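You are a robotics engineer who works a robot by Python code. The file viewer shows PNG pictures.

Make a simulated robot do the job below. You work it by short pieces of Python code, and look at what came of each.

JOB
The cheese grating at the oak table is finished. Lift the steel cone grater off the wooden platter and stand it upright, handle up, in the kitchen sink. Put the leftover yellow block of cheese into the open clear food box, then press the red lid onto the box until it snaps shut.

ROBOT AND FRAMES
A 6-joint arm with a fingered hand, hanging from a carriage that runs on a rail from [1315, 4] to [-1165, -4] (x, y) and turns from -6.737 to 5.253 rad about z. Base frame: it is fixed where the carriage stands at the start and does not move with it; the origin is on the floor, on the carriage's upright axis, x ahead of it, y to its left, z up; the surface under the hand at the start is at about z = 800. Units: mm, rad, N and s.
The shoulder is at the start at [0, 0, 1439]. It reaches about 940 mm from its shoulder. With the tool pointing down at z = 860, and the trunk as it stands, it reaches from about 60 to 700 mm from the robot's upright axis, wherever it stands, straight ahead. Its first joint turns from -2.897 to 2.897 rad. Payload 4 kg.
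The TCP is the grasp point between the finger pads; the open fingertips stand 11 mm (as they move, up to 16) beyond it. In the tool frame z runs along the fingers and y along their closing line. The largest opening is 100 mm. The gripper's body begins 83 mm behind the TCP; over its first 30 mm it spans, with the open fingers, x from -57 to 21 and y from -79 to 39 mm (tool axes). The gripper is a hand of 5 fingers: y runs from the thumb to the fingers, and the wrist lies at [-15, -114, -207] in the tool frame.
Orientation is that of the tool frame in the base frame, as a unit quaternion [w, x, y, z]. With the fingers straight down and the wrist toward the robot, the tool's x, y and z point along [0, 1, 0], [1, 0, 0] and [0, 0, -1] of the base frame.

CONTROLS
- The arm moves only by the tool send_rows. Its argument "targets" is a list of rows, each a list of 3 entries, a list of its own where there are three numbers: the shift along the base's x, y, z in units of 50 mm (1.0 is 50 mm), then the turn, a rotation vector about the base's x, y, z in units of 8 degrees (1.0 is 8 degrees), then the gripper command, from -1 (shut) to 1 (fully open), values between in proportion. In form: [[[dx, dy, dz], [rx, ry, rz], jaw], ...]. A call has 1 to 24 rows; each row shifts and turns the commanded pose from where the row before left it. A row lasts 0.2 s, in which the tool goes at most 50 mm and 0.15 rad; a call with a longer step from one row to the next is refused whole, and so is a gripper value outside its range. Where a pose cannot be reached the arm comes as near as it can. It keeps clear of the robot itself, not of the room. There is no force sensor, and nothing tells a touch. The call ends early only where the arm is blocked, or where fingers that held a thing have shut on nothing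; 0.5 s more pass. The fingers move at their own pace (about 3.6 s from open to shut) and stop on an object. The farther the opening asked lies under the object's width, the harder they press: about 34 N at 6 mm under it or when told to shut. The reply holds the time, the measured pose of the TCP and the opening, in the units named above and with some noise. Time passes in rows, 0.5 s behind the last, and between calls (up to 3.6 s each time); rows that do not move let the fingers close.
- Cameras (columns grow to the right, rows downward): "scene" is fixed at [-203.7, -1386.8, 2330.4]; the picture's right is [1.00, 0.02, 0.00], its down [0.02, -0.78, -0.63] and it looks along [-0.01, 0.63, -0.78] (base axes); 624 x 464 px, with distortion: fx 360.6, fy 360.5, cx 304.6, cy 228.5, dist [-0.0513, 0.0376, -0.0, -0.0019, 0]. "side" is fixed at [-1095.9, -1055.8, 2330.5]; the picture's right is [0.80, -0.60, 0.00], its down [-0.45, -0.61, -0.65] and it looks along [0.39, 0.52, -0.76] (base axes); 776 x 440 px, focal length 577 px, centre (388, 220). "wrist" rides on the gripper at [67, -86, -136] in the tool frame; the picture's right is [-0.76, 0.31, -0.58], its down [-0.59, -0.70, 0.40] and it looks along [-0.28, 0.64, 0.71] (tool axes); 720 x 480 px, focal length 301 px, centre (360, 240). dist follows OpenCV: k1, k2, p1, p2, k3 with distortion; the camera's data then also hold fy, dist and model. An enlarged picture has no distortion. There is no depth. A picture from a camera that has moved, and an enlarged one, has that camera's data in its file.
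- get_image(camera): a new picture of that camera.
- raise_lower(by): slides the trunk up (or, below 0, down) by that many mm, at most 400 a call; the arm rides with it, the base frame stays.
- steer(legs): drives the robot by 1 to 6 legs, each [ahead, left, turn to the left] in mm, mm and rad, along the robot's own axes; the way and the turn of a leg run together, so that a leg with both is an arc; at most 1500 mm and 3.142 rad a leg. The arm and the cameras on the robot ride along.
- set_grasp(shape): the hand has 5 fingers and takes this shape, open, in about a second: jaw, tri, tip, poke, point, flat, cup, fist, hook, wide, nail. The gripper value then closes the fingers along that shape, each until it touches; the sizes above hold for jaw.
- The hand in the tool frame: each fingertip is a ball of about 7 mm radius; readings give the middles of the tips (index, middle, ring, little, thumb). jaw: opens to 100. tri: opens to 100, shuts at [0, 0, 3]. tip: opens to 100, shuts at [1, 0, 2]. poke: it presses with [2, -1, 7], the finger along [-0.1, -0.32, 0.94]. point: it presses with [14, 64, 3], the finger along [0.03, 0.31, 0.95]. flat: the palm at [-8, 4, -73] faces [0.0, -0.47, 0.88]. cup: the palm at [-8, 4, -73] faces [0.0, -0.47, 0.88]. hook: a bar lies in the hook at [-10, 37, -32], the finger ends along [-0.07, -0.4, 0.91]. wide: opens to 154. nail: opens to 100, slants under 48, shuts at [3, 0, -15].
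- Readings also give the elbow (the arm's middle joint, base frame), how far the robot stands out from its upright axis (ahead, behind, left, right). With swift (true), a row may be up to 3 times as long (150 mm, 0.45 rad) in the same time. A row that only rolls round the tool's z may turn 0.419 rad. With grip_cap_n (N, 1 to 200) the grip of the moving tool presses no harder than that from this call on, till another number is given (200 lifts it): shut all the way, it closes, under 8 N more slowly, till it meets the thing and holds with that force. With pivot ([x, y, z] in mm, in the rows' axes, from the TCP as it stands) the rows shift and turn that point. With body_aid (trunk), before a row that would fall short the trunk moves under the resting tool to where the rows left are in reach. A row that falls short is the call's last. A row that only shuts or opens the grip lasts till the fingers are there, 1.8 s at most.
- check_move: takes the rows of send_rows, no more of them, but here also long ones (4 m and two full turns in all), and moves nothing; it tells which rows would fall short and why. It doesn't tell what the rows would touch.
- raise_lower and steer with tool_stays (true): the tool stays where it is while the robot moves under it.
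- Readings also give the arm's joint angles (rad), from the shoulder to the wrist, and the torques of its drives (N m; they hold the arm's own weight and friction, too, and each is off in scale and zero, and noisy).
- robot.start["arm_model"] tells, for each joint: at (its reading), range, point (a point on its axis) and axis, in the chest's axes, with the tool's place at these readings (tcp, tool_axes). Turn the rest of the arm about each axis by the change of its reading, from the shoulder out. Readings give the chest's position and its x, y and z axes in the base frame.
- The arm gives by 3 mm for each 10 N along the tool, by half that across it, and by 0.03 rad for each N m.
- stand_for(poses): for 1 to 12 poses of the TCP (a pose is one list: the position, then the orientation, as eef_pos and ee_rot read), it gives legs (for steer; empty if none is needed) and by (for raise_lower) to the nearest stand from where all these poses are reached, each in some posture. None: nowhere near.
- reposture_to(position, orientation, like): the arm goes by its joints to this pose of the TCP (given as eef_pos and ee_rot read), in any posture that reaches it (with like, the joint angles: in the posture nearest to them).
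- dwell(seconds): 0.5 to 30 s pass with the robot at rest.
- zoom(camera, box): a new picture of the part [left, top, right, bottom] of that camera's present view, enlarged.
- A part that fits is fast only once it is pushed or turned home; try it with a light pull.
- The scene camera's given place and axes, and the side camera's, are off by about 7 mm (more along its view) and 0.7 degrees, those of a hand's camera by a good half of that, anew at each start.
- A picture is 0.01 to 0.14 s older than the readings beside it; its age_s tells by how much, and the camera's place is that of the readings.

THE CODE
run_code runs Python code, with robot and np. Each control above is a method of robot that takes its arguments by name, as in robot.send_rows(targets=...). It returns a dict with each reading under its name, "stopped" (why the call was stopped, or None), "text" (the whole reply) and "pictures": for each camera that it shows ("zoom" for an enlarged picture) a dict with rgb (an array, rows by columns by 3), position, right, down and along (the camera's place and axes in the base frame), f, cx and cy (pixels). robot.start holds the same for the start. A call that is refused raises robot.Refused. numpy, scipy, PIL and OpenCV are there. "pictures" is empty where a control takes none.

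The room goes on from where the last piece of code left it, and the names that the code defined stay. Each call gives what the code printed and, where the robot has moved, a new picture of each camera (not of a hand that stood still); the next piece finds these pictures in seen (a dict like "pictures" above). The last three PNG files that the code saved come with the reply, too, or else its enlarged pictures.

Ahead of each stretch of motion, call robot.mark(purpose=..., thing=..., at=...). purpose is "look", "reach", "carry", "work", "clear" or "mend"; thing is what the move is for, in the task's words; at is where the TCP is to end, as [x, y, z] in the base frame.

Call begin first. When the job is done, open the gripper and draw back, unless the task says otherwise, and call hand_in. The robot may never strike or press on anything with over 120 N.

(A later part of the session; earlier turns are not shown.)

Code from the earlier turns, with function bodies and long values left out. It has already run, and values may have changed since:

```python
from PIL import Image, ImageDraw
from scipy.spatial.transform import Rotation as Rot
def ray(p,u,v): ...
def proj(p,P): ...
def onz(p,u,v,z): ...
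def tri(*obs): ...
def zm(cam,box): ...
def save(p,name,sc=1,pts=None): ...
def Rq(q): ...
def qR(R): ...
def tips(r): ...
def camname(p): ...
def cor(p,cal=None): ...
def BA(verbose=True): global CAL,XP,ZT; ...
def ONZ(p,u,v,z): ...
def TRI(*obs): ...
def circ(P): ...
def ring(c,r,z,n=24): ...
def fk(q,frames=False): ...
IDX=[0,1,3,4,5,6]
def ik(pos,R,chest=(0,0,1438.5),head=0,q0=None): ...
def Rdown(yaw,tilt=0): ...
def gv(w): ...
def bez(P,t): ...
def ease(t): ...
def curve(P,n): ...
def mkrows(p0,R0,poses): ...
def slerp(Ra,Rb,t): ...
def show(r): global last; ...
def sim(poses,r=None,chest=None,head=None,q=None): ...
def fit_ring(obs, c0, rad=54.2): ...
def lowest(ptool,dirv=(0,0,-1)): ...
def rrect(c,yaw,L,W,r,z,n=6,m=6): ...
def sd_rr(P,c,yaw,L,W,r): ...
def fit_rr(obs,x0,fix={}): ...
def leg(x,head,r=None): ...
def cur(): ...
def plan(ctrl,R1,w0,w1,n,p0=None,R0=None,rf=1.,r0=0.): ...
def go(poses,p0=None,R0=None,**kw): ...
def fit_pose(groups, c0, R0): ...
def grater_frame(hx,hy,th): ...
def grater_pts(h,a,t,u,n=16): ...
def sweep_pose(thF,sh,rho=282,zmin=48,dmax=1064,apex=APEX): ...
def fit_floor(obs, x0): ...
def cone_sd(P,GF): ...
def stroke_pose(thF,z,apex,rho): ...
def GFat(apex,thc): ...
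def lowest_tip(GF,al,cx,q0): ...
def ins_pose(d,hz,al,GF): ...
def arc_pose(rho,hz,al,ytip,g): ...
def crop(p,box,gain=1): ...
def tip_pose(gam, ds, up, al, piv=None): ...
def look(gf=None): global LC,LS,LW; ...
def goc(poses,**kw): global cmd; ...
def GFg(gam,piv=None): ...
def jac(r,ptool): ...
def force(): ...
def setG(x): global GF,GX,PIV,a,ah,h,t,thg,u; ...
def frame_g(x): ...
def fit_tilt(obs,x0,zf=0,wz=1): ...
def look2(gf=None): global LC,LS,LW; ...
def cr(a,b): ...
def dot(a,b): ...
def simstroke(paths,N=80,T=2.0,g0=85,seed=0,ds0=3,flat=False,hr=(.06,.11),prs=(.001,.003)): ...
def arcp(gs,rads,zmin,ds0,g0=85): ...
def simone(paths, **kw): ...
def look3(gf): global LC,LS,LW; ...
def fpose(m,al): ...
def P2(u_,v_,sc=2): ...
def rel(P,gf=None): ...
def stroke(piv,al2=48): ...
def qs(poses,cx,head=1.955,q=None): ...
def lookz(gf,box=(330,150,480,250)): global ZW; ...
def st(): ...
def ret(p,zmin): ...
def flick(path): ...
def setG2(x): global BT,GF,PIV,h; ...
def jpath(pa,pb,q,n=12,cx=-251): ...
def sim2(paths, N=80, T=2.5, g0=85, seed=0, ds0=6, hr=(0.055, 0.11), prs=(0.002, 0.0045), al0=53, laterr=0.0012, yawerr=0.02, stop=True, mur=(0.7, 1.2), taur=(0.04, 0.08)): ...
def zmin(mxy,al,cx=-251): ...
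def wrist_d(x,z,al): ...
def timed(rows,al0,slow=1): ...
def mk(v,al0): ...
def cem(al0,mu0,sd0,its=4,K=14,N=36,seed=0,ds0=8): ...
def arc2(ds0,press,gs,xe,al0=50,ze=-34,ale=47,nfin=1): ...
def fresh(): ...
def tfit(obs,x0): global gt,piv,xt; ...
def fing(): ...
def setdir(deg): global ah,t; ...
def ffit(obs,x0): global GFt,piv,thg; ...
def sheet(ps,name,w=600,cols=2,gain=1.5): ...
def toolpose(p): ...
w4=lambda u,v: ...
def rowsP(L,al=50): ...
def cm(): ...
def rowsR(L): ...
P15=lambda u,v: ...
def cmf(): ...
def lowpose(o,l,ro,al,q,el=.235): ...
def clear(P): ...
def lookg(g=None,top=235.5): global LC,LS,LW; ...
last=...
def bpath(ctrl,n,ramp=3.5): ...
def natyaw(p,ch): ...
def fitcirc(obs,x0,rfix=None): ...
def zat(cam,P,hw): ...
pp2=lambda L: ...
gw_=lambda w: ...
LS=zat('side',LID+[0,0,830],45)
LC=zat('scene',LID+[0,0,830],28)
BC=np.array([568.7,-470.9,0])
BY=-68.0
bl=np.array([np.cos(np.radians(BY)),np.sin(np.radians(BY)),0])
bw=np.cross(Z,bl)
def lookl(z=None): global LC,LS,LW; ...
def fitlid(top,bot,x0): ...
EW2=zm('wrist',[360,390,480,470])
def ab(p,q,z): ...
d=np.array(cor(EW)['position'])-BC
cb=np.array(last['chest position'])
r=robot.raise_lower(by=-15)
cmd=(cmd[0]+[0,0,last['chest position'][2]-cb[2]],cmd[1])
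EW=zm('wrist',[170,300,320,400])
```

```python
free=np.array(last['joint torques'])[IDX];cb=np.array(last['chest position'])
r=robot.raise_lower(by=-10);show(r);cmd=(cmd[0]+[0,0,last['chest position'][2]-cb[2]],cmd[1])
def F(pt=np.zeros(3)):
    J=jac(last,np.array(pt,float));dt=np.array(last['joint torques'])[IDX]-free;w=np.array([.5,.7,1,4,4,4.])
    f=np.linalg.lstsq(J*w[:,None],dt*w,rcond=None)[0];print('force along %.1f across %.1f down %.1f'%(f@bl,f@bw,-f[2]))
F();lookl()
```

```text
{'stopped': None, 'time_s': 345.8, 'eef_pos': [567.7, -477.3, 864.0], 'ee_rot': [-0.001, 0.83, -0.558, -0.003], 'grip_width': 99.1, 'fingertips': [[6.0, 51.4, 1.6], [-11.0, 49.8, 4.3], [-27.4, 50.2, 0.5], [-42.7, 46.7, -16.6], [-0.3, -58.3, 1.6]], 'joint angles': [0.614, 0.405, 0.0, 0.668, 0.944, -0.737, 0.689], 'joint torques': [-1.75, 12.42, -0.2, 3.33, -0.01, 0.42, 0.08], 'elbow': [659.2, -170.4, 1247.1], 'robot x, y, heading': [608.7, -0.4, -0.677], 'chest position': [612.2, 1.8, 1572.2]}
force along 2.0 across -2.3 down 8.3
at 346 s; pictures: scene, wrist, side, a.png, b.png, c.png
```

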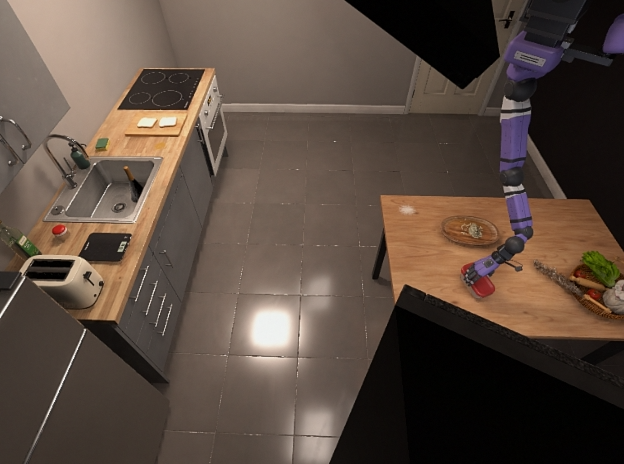

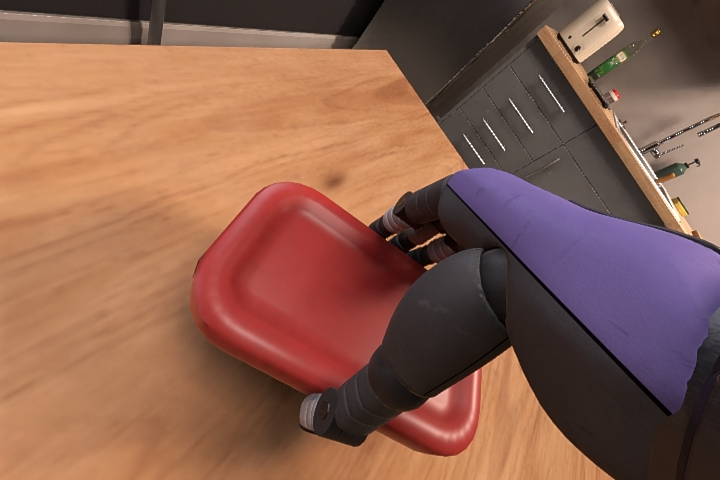

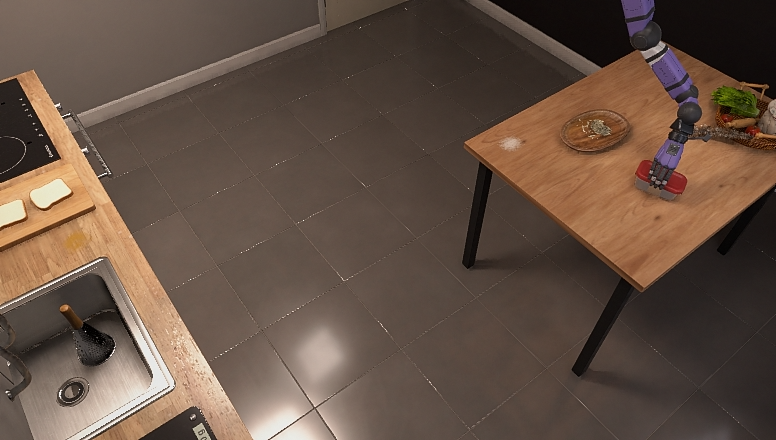

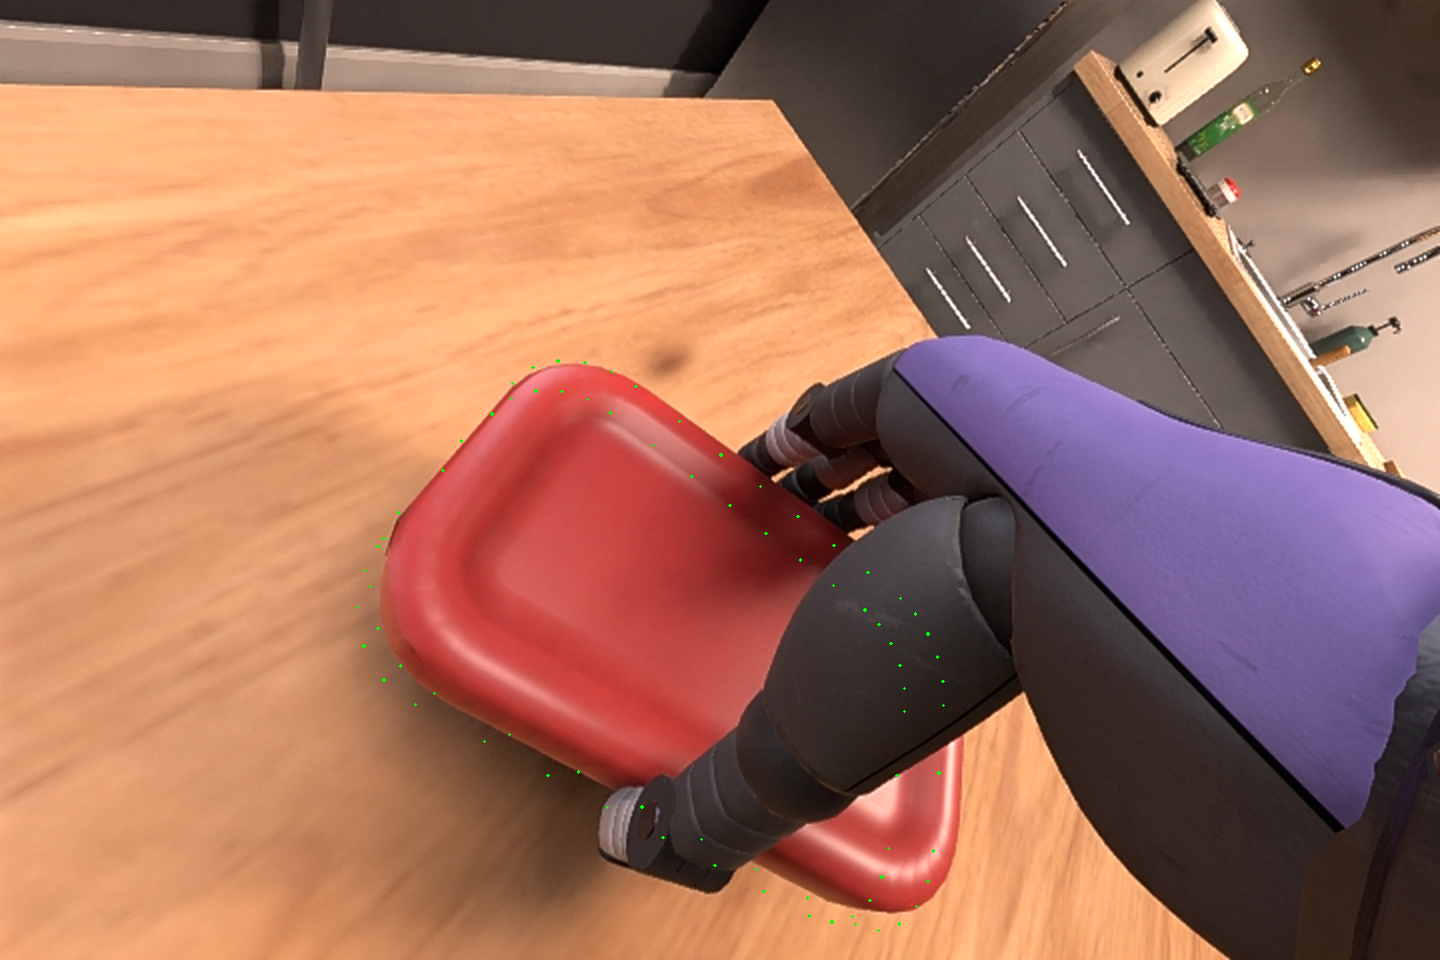

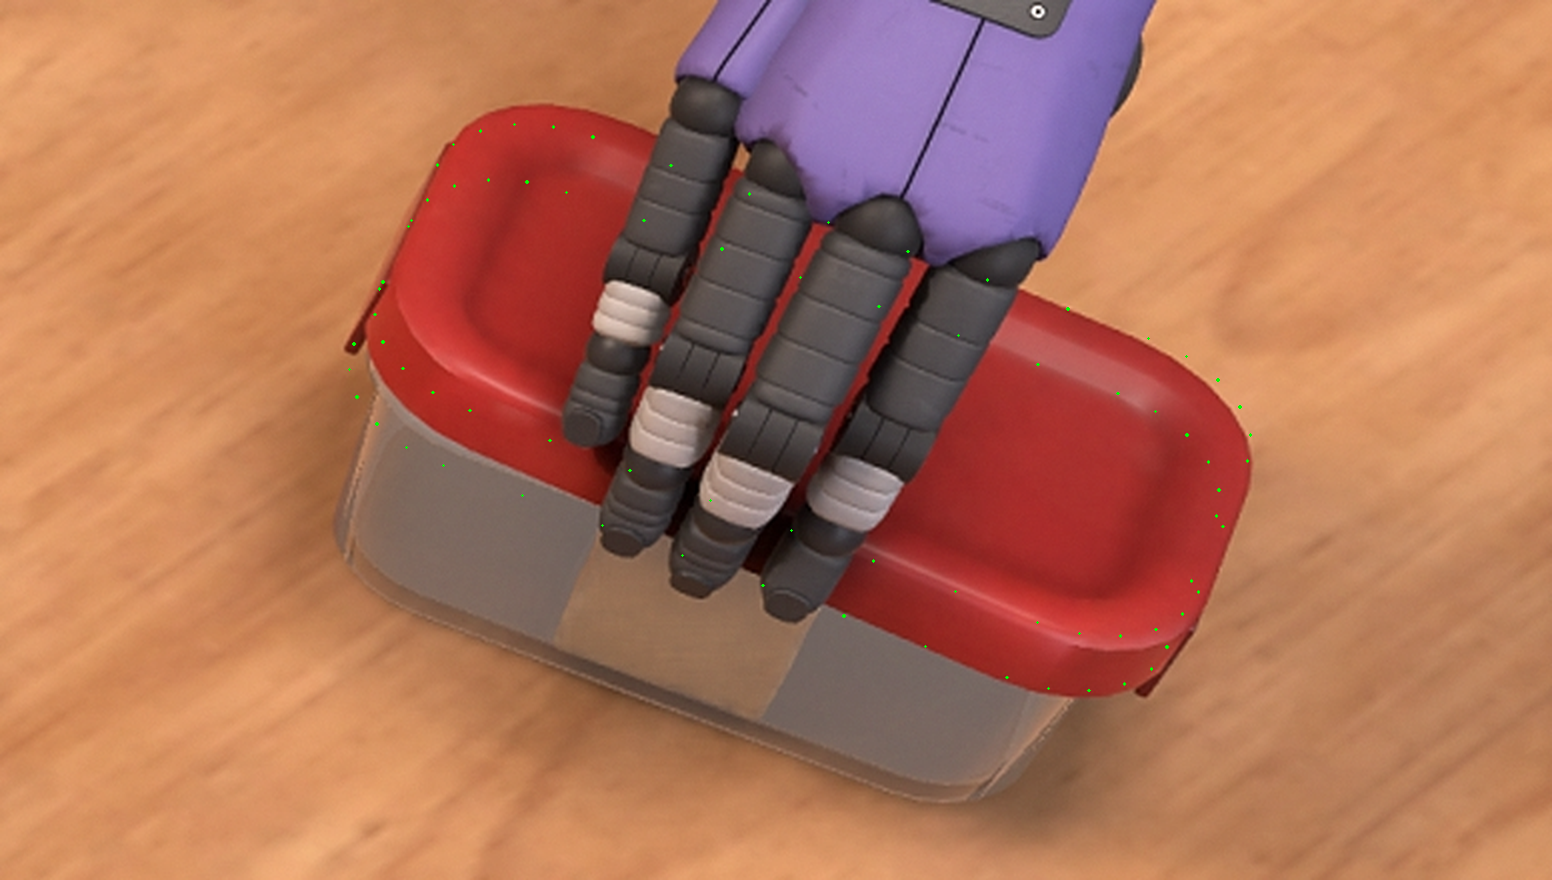

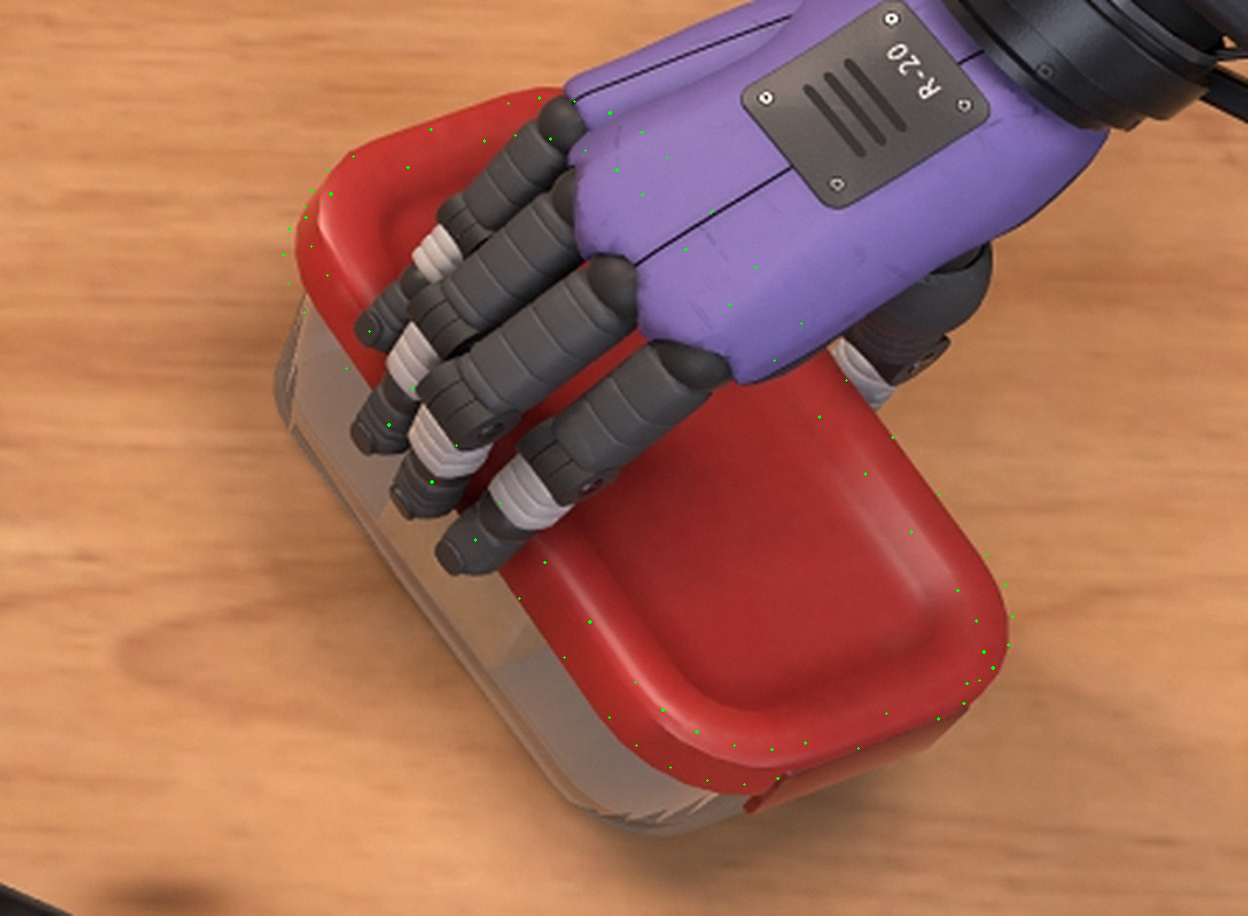

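```python
tS=pp2([(425,200),(454,143),(475,119),(510,106),(550,105),(610,117),(655,132),(1030,293),(1140,341),(1200,378),(1237,418),(1251,460),(1243,500),(1218,562),(1188,618),(1150,641),(1110,648)])
bS=pp2([(366,342),(380,381),(412,416),(460,444),(530,474),(595,502),(830,603),(920,641),(1000,675),(1050,692),(1095,697),(1130,690)])
tC=pp2([(316,197),(329,171),(357,146),(432,118),(505,91),(545,87),(890,428),(940,494),(983,552),(1003,590),(1008,628),(997,662),(968,694)])
bC=pp2([(295,250),(300,282),(318,312),(360,370),(505,580),(560,658),(603,720),(635,755),(670,778),(710,792),(740,795)])
xL=fitlid([(LS,tS),(LC,tC)],[(LS,bS),(LC,bC)],[*BC[:2],872,BY,0,0])
E1=zat('side',BC-70*bl-35*bw+[0,0,860],14);save(crop(E1,(0,0,776,440),1.5),'a.png',1.5)
E2=zat('scene',BC-70*bl-35*bw+[0,0,860],10);save(crop(E2,(0,0,624,464),1.5),'b.png',1.5)
```

```text
along 1.7 across -1.4 z 873.5 yaw 0.57 tilt about long -0.29 about cross 4.32 res 1.2
at 346 s; pictures: a.png, b.png
```

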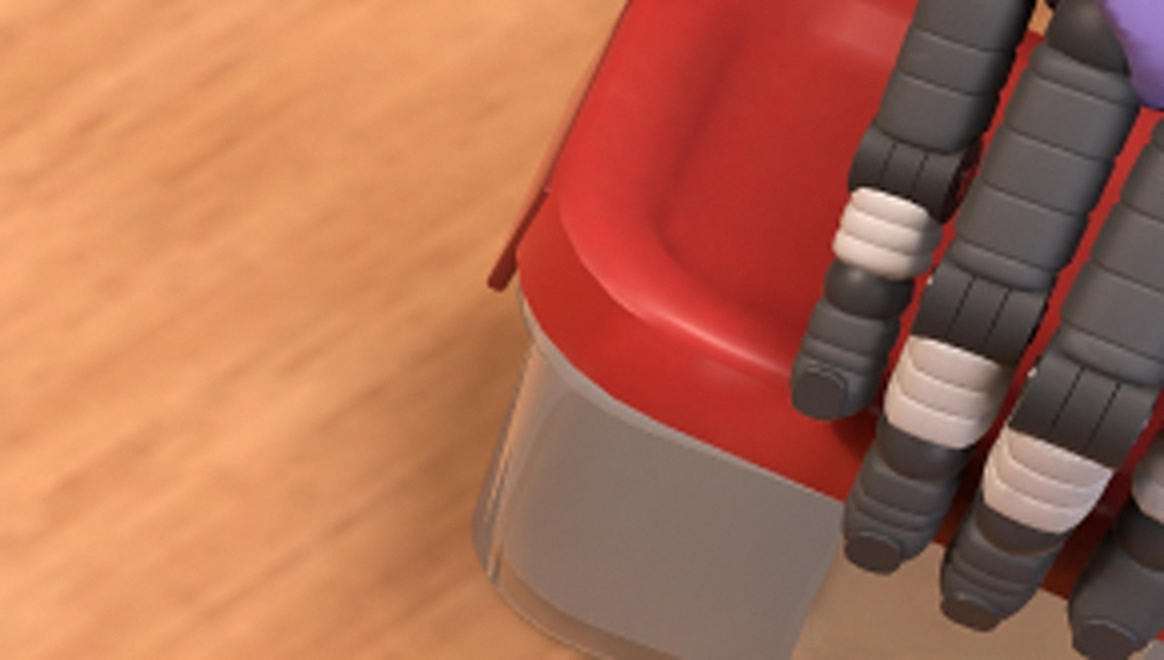

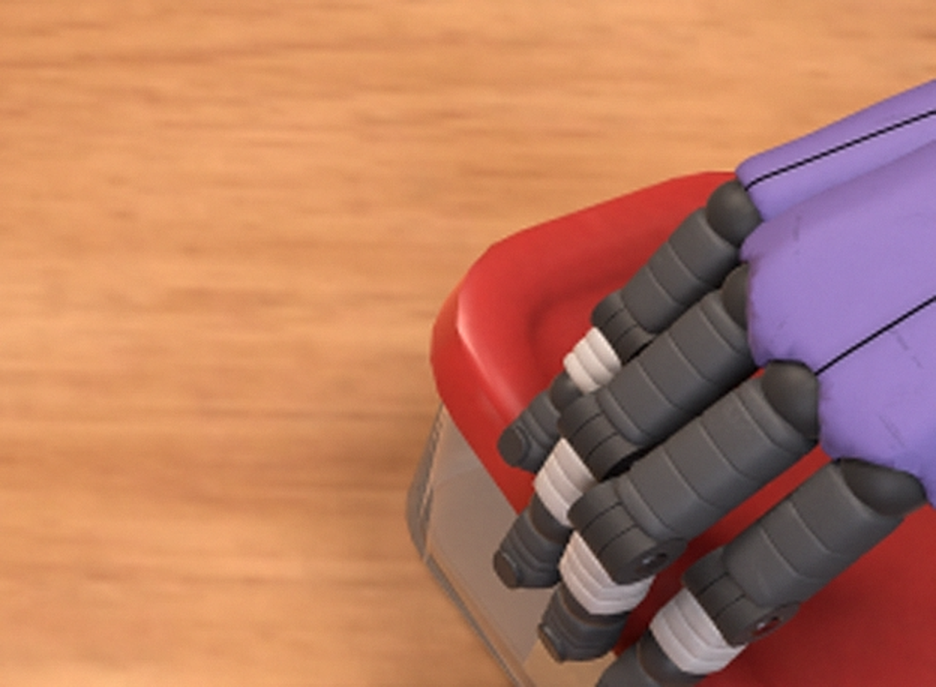

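```python
p0,R0=cmd;pv=BC+78*bl+[0,0,862];PS=[]
for a1,dz,yw,tl in [(-1.2,1.2,-.2,0),(-3,1.2,-.5,0),(-3.5,1,-.5,-1.2),(-3.2,.7,-.5,-2.8),(-2.8,.5,-.5,-4.2)]:
    Rt=Rot.from_rotvec(bw*np.radians(tl));PS.append((pv+Rt.apply(p0-pv)+a1*bl+[0,0,dz],Rt*Rot.from_euler('z',yw,degrees=True)*R0,-1))
robot.mark(purpose='work',thing='red lid',at=PS[-1][0].tolist())
r=goc(PS);F();lookl()
```

```text
{'stopped': None, 'time_s': 347.0, 'eef_pos': [563.9, -475.2, 860.0], 'ee_rot': [0.02, 0.826, -0.563, 0.029], 'grip_width': 99.1, 'fingertips': [[6.0, 51.4, 1.6], [-11.0, 49.8, 4.3], [-27.4, 50.2, 0.5], [-42.7, 46.7, -16.6], [1.2, -57.5, 1.2]], 'joint angles': [0.625, 0.34, 0.0, 0.754, 0.904, -0.714, 0.749], 'joint torques': [-2.02, 10.15, -0.5, 3.43, -0.05, 0.34, 0.07], 'elbow': [653.2, -150.5, 1235.0], 'robot x, y, heading': [608.7, -0.4, -0.677], 'chest position': [612.2, 1.8, 1572.6]}
force along 2.5 across -3.6 down 11.2
at 347 s; pictures: scene, wrist, side, a.png, b.png, c.png
```

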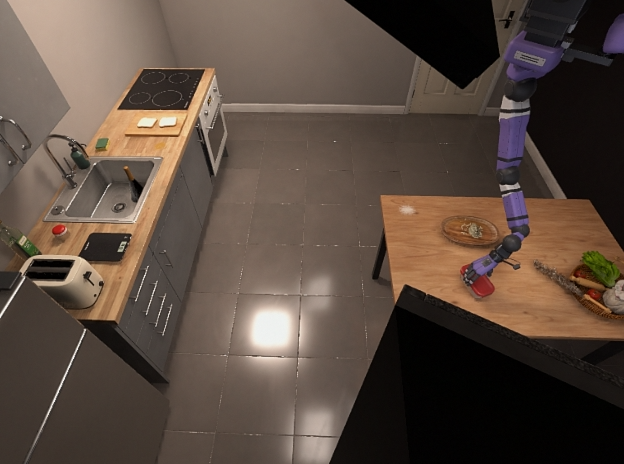

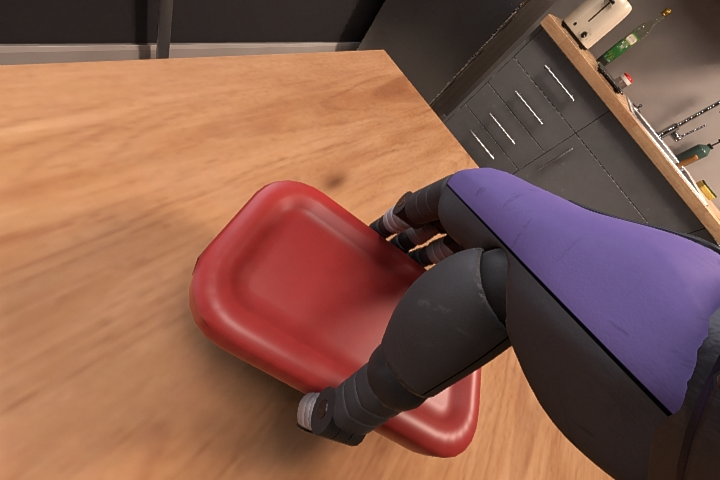

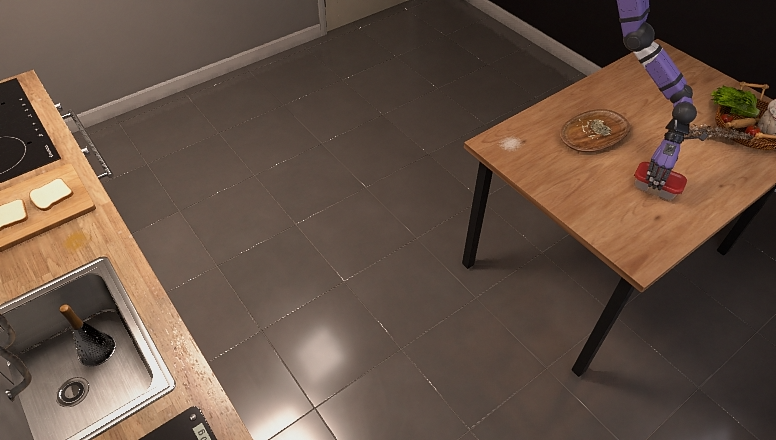

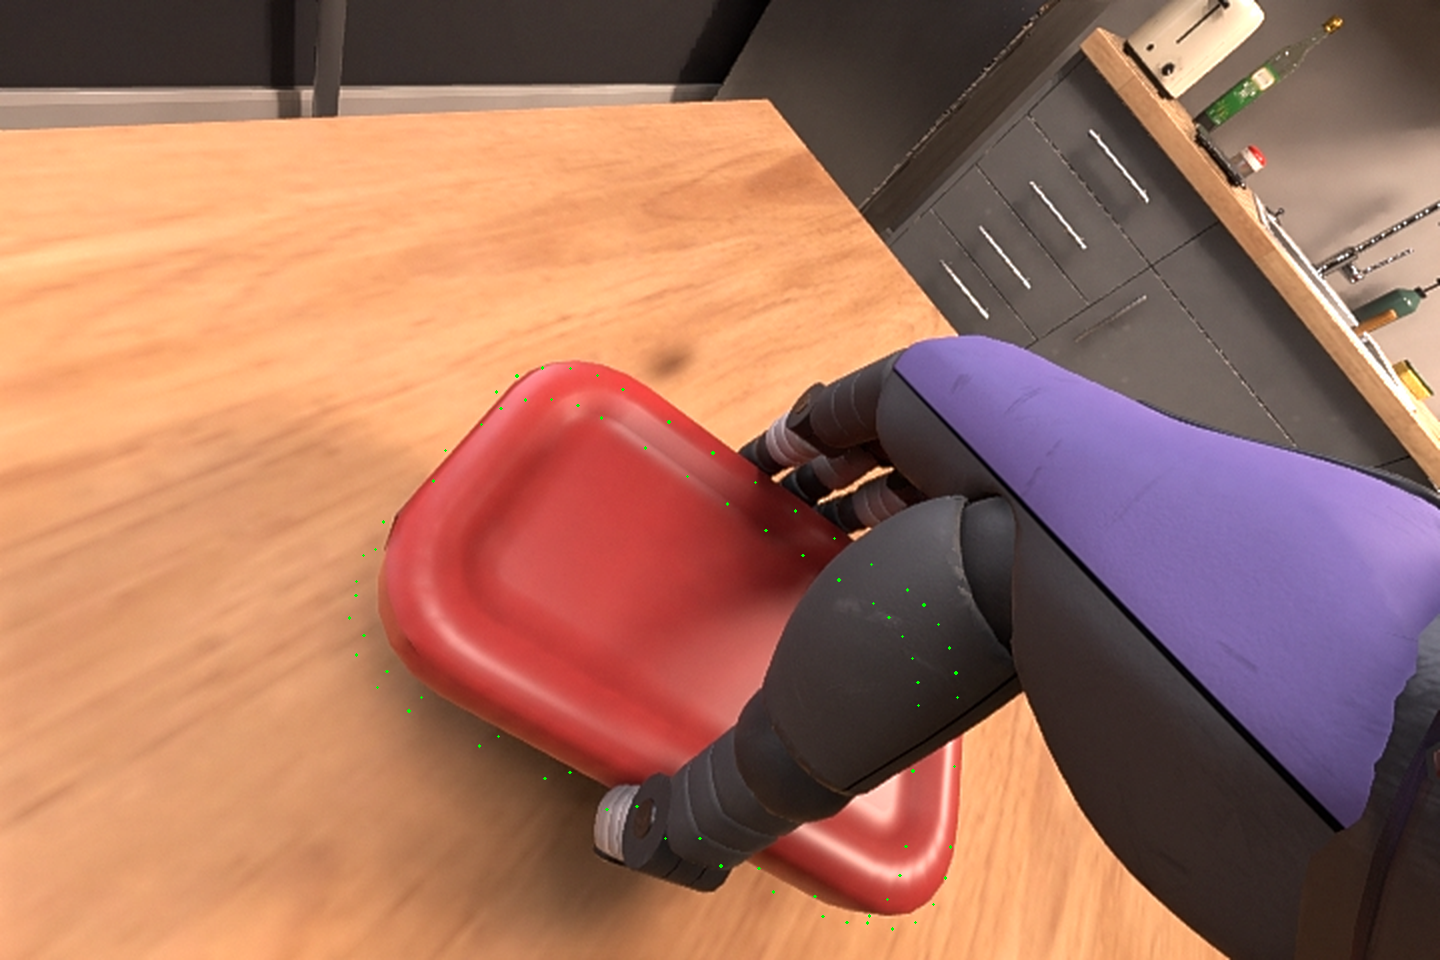

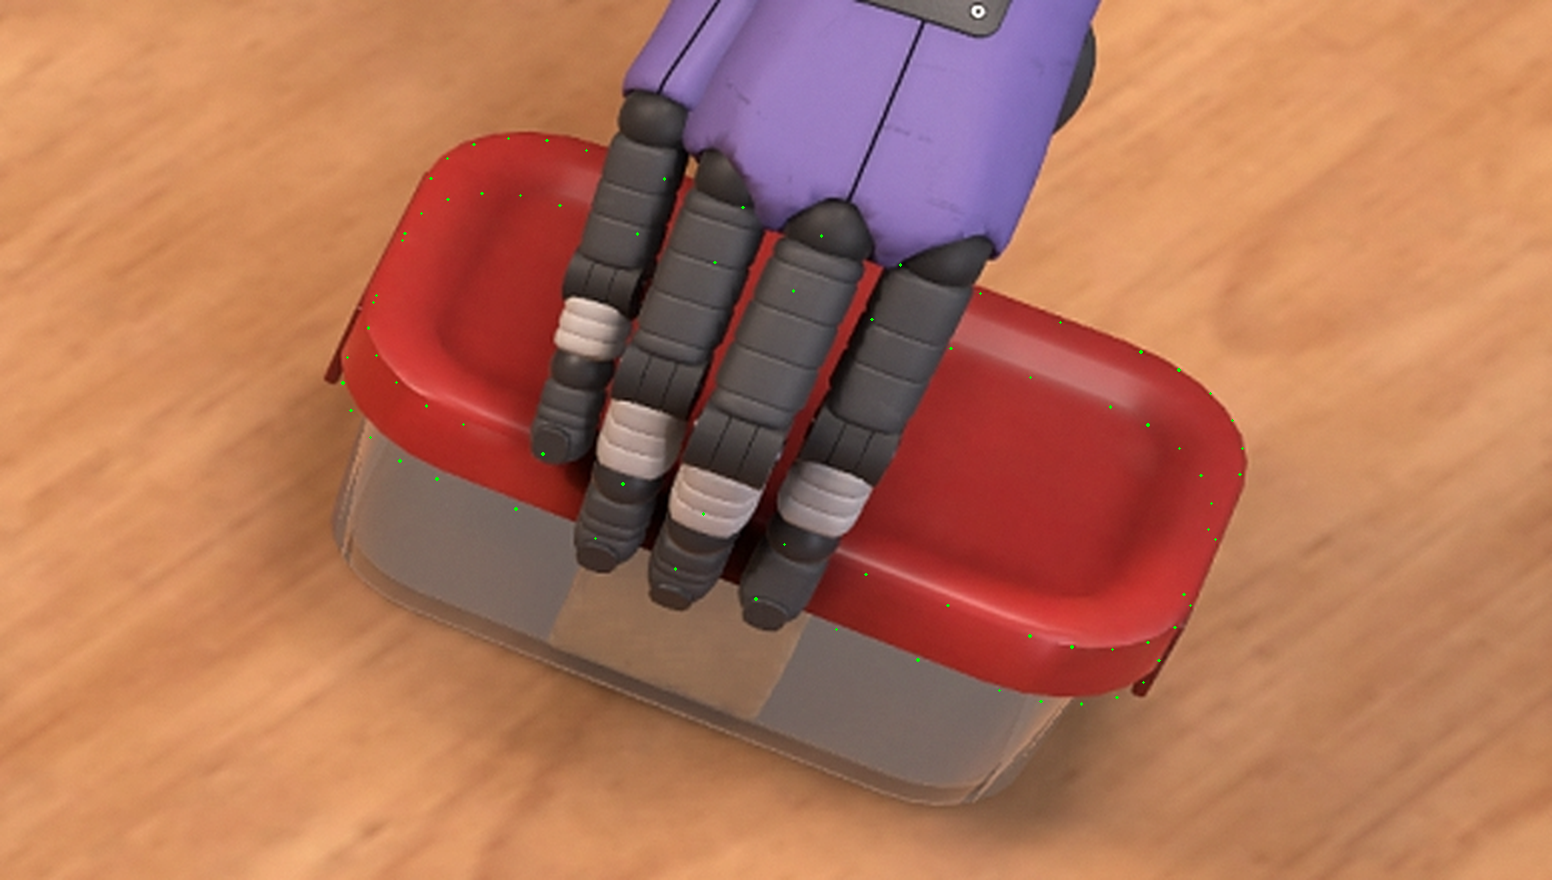

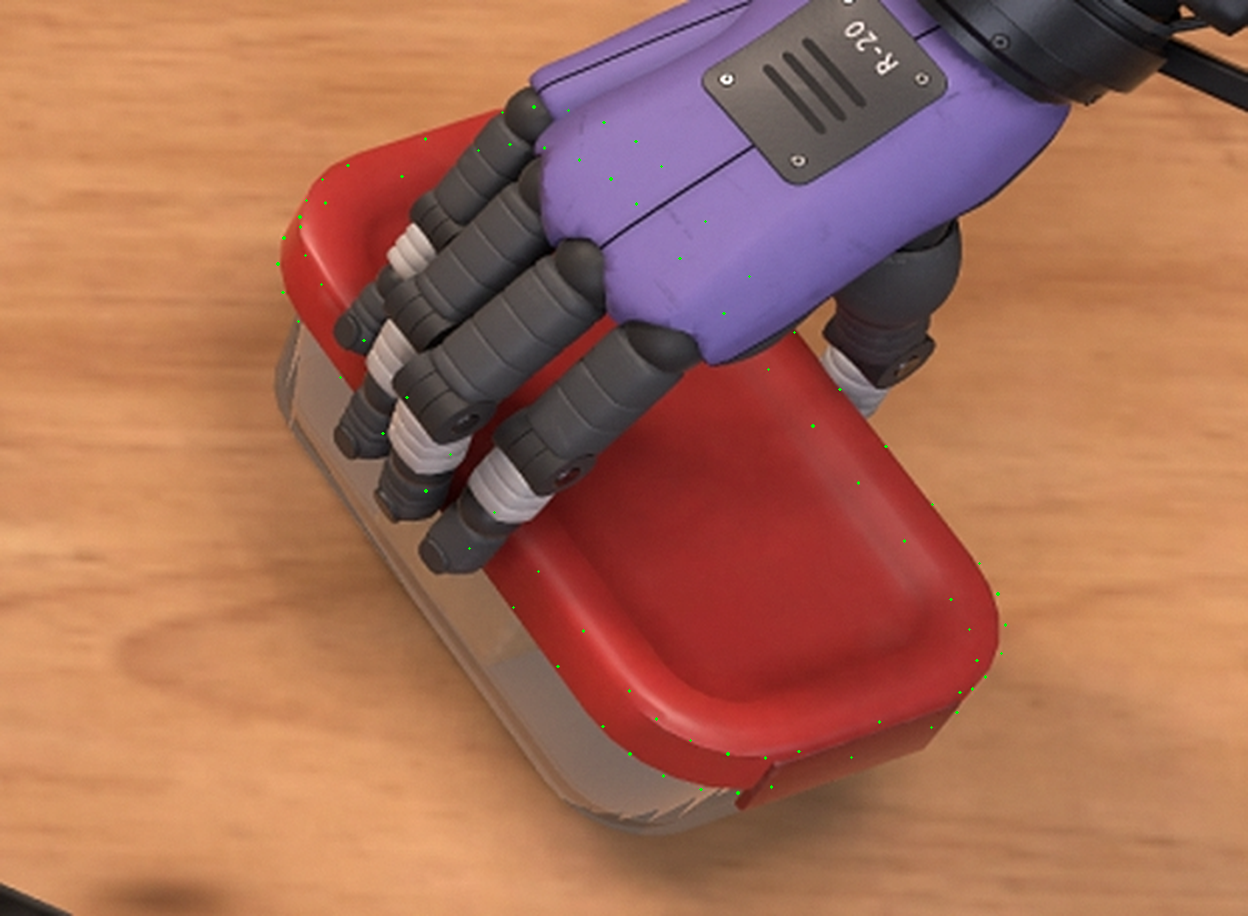

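```python
import cv2
def redmask(p):
    a=p['rgb'].astype(float);s=a.sum(2)+1e-6;return (a[...,0]/s>.56)&(a[...,1]/s<.245)&(s>60)
tS=pp2([(400,224),(430,170),(452,147),(488,134),(528,132),(585,141),(608,148),(985,289),(1130,342),(1193,378),(1231,418),(1247,460),(1238,500),(1212,562),(1181,620),(1143,641),(1100,647)])
bS=pp2([(341,372),(357,410),(390,443),(437,467),(505,494),(570,519),(815,613),(910,651),(990,682),(1040,694),(1085,696),(1120,690)])
tC=pp2([(299,213),(312,186),(341,162),(420,134),(495,109),(885,442),(932,502),(975,557),(994,592),(1000,628),(988,660),(960,690)])
bC=pp2([(281,265),(286,297),(303,325),(345,378),(490,575),(550,655),(597,717),(628,750),(665,772),(700,784),(730,788)])
xL=fitlid([(LS,tS),(LC,tC)],[(LS,bS),(LC,bC)],[*BC[:2],866,BY,0,0]);REF=(LS,LC)
print(last['text'])
```

```text
along -0.3 across -1.6 z 868.6 yaw -0.34 tilt about long -0.28 about cross 0.32 res 1.5
time_s: 347.0
eef_pos: [563.9, -475.2, 860.0]
ee_rot: [0.02, 0.826, -0.563, 0.029]
grip_width: 99.1
shape: wide
fingertips: [[6.0, 51.4, 1.6], [-11.0, 49.8, 4.3], [-27.4, 50.2, 0.5], [-42.7, 46.7, -16.6], [1.2, -57.5, 1.2]]
joint angles: [0.625, 0.34, 0.0, 0.754, 0.904, -0.714, 0.749]
joint torques: [-2.02, 10.15, -0.5, 3.43, -0.05, 0.34, 0.07]
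elbow: [653.2, -150.5, 1235.0]
joints allow a turn about the tool's z of: [0.349, -2.094]
trunk travel left (down, up): [-525.0, 75.0]
robot x, y, heading: [608.7, -0.4, -0.677]
stands out: [382.0, 99.0, 99.0, 460.0]
chest position: [612.2, 1.8, 1572.6]
chest axes: [[0.7793, -0.6266, 0.0], [0.6266, 0.7793, 0.0], [0.0, 0.0, 1.0]]
at 347 s; pictures: none, as the robot has not moved
```

```python
p0,R0=cmd;pS,RSeat=p0.copy(),R0
robot.mark(purpose='work',thing='red lid',at=(p0-[0,0,8]).tolist())
r=goc([(p0-[0,0,d],R0,-1) for d in (.5,1.5,3.5,6,8)],grip_cap_n=26);F();lookl(868.6)
```

```text
{'stopped': None, 'time_s': 348.2, 'eef_pos': [565.1, -476.7, 858.0], 'ee_rot': [0.023, 0.824, -0.565, 0.029], 'grip_width': 97.9, 'fingertips': [[6.0, 51.4, 1.6], [-11.3, 49.0, 3.9], [-28.4, 49.7, 0.7], [-43.4, 47.0, -16.3], [0.2, -57.3, 2.4]], 'joint angles': [0.625, 0.349, 0.0, 0.73, 0.897, -0.7, 0.77], 'joint torques': [-2.07, 5.66, -0.13, 0.5, -1.68, -0.45, -0.05], 'elbow': [655.0, -152.3, 1237.0], 'robot x, y, heading': [608.7, -0.4, -0.677], 'chest position': [611.1, 2.5, 1572.5]}
force along 6.1 across -5.4 down 26.9
at 348 s; pictures: scene, wrist, side, a.png, b.png, c.png
```

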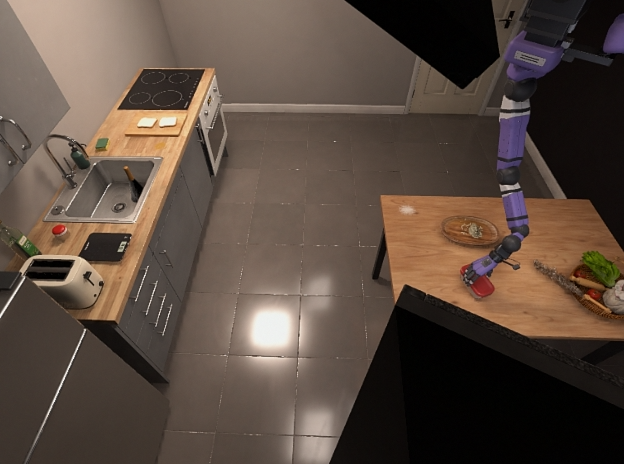

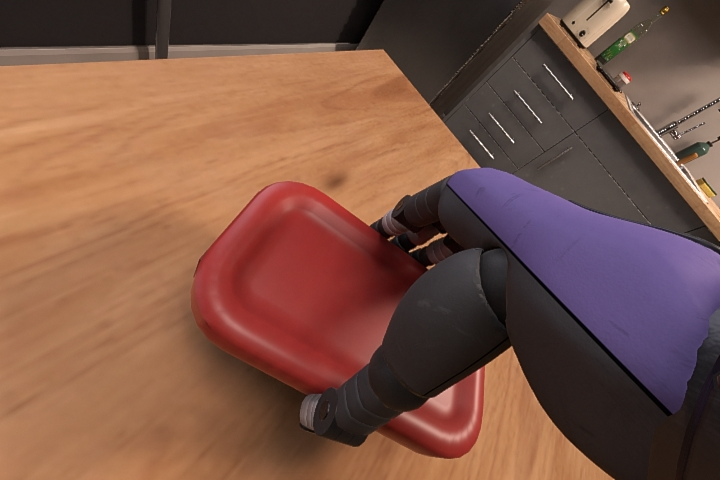

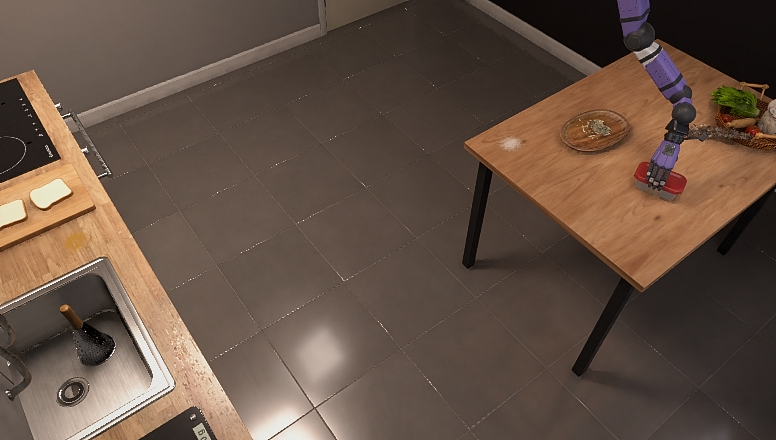

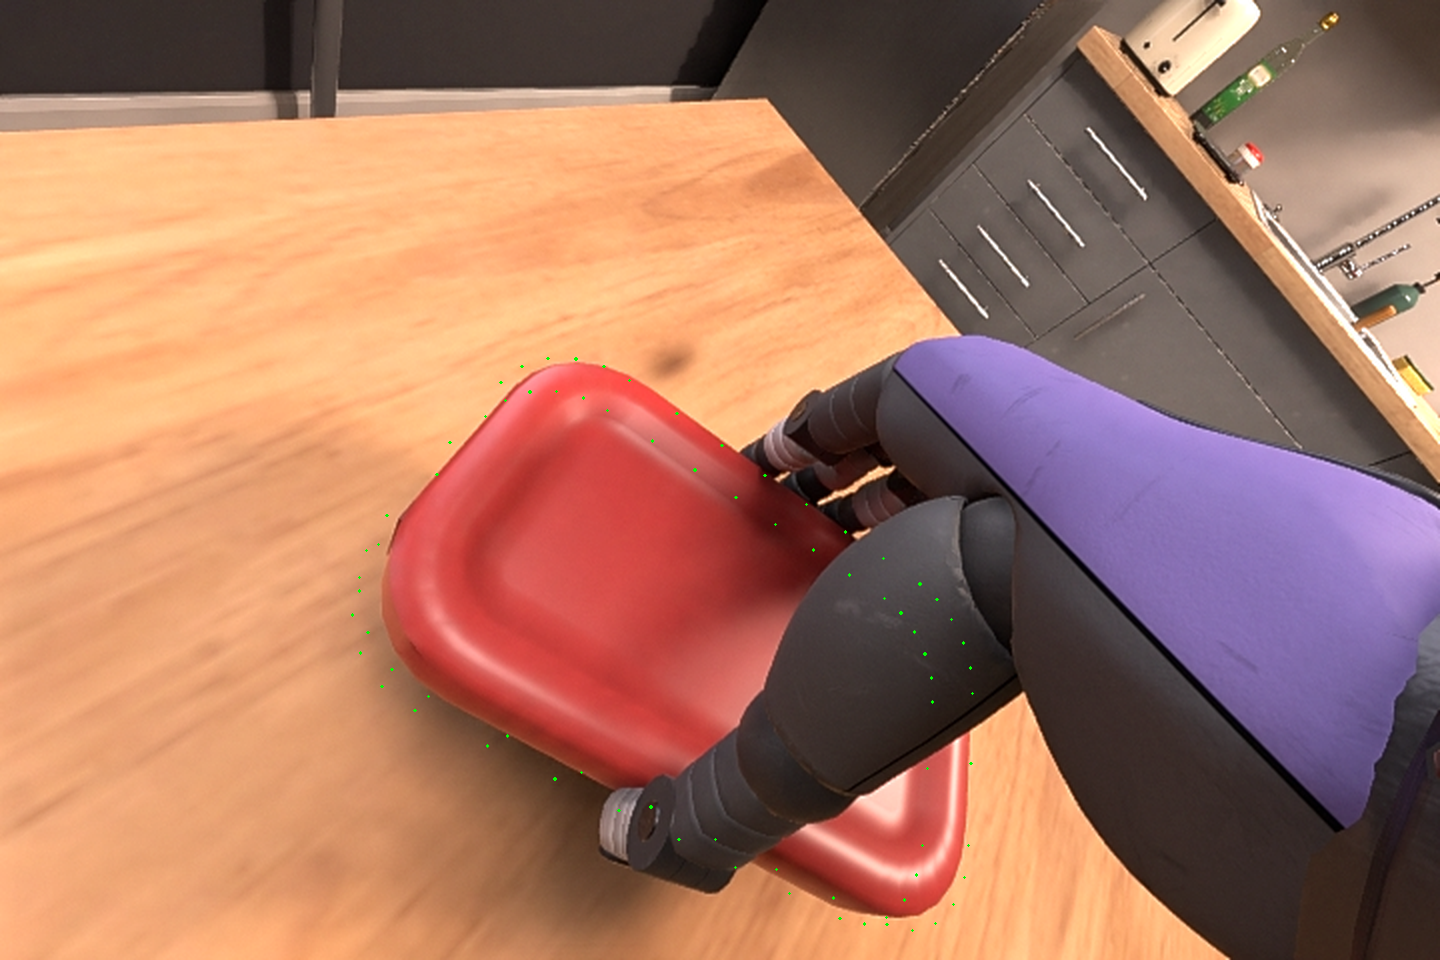

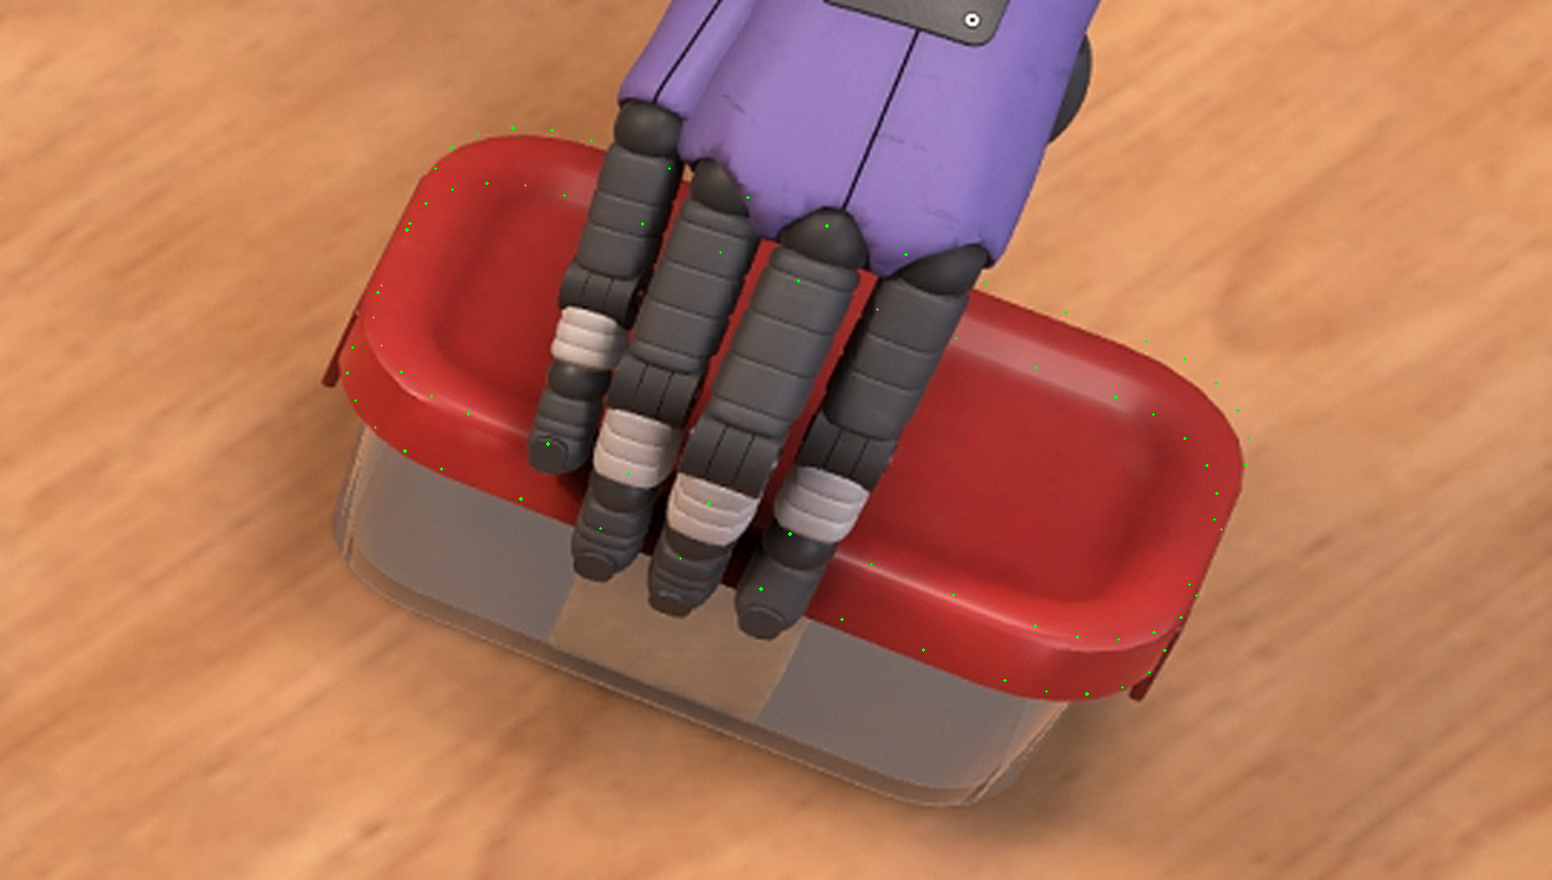

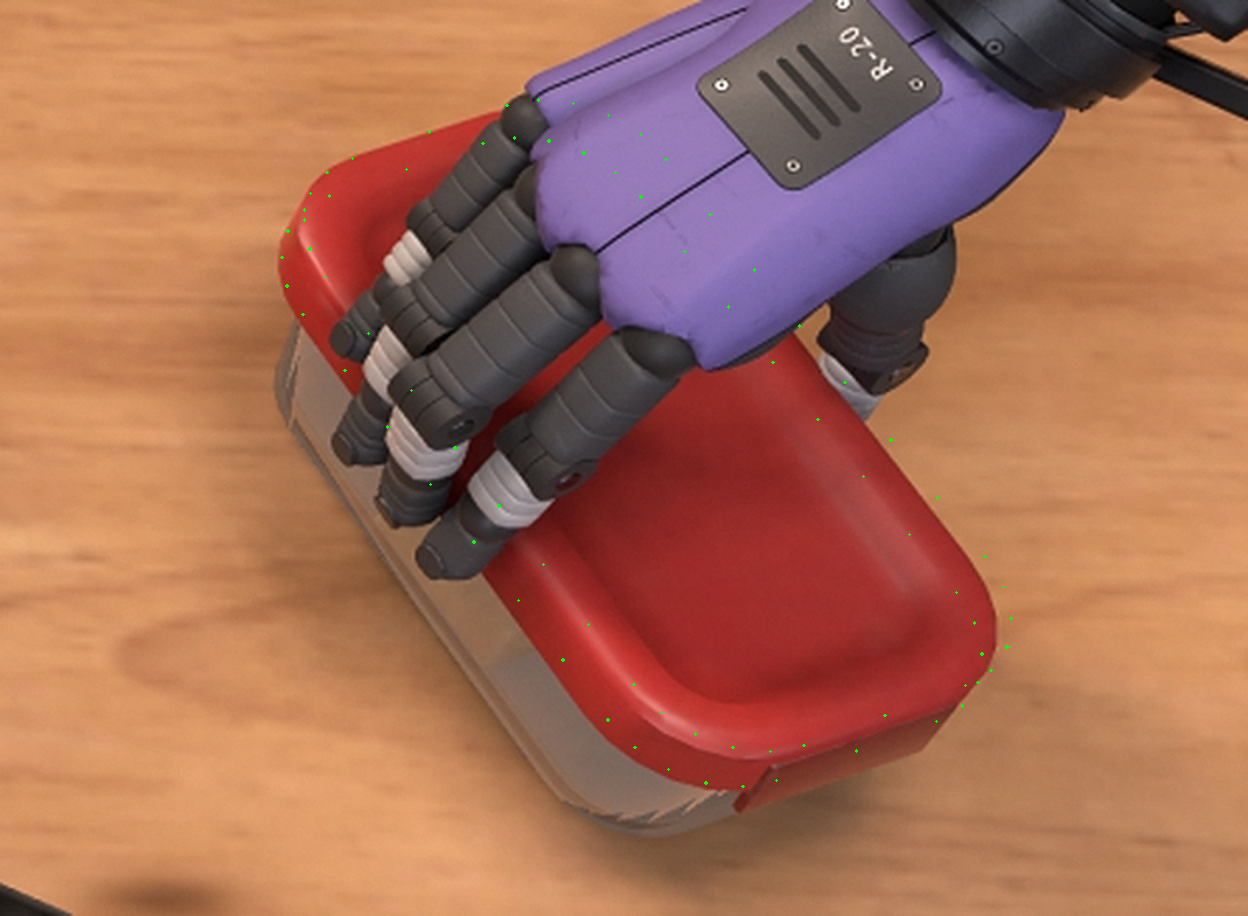

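```python
PRS=(LS,LC)
robot.mark(purpose='work',thing='red lid',at=(pS+[0,0,7]).tolist())
r=goc([(pS+[0,0,d],RSeat,-1) for d in (-4,0,4,7)],grip_cap_n=16);F();lookl(868.6)
a1=np.concatenate([PRS[0]['rgb'][150:420,140:640],LS['rgb'][150:420,140:640]],0)
Image.fromarray(np.clip(a1*1.4,0,255).astype(np.uint8)).resize((1000,1080),Image.LANCZOS).save('a.png')
```

```text
{'stopped': None, 'time_s': 349.4, 'eef_pos': [564.2, -474.4, 863.0], 'ee_rot': [0.02, 0.825, -0.564, 0.027], 'grip_width': 92.5, 'fingertips': [[6.1, 51.7, 0.8], [-12.0, 49.7, 3.8], [-27.6, 50.7, 1.4], [-43.1, 46.6, -17.1], [0.2, -56.9, 3.1]], 'joint angles': [0.621, 0.328, 0.0, 0.787, 0.922, -0.728, 0.728], 'joint torques': [-2.35, 13.37, -0.52, 5.38, 0.69, 0.99, 0.01], 'elbow': [652.1, -147.5, 1237.2], 'robot x, y, heading': [608.7, -0.4, -0.677], 'chest position': [611.0, 2.8, 1572.1]}
force along 1.4 across -2.9 down 2.4
at 349 s; pictures: scene, wrist, side, b.png, c.png, a.png
```

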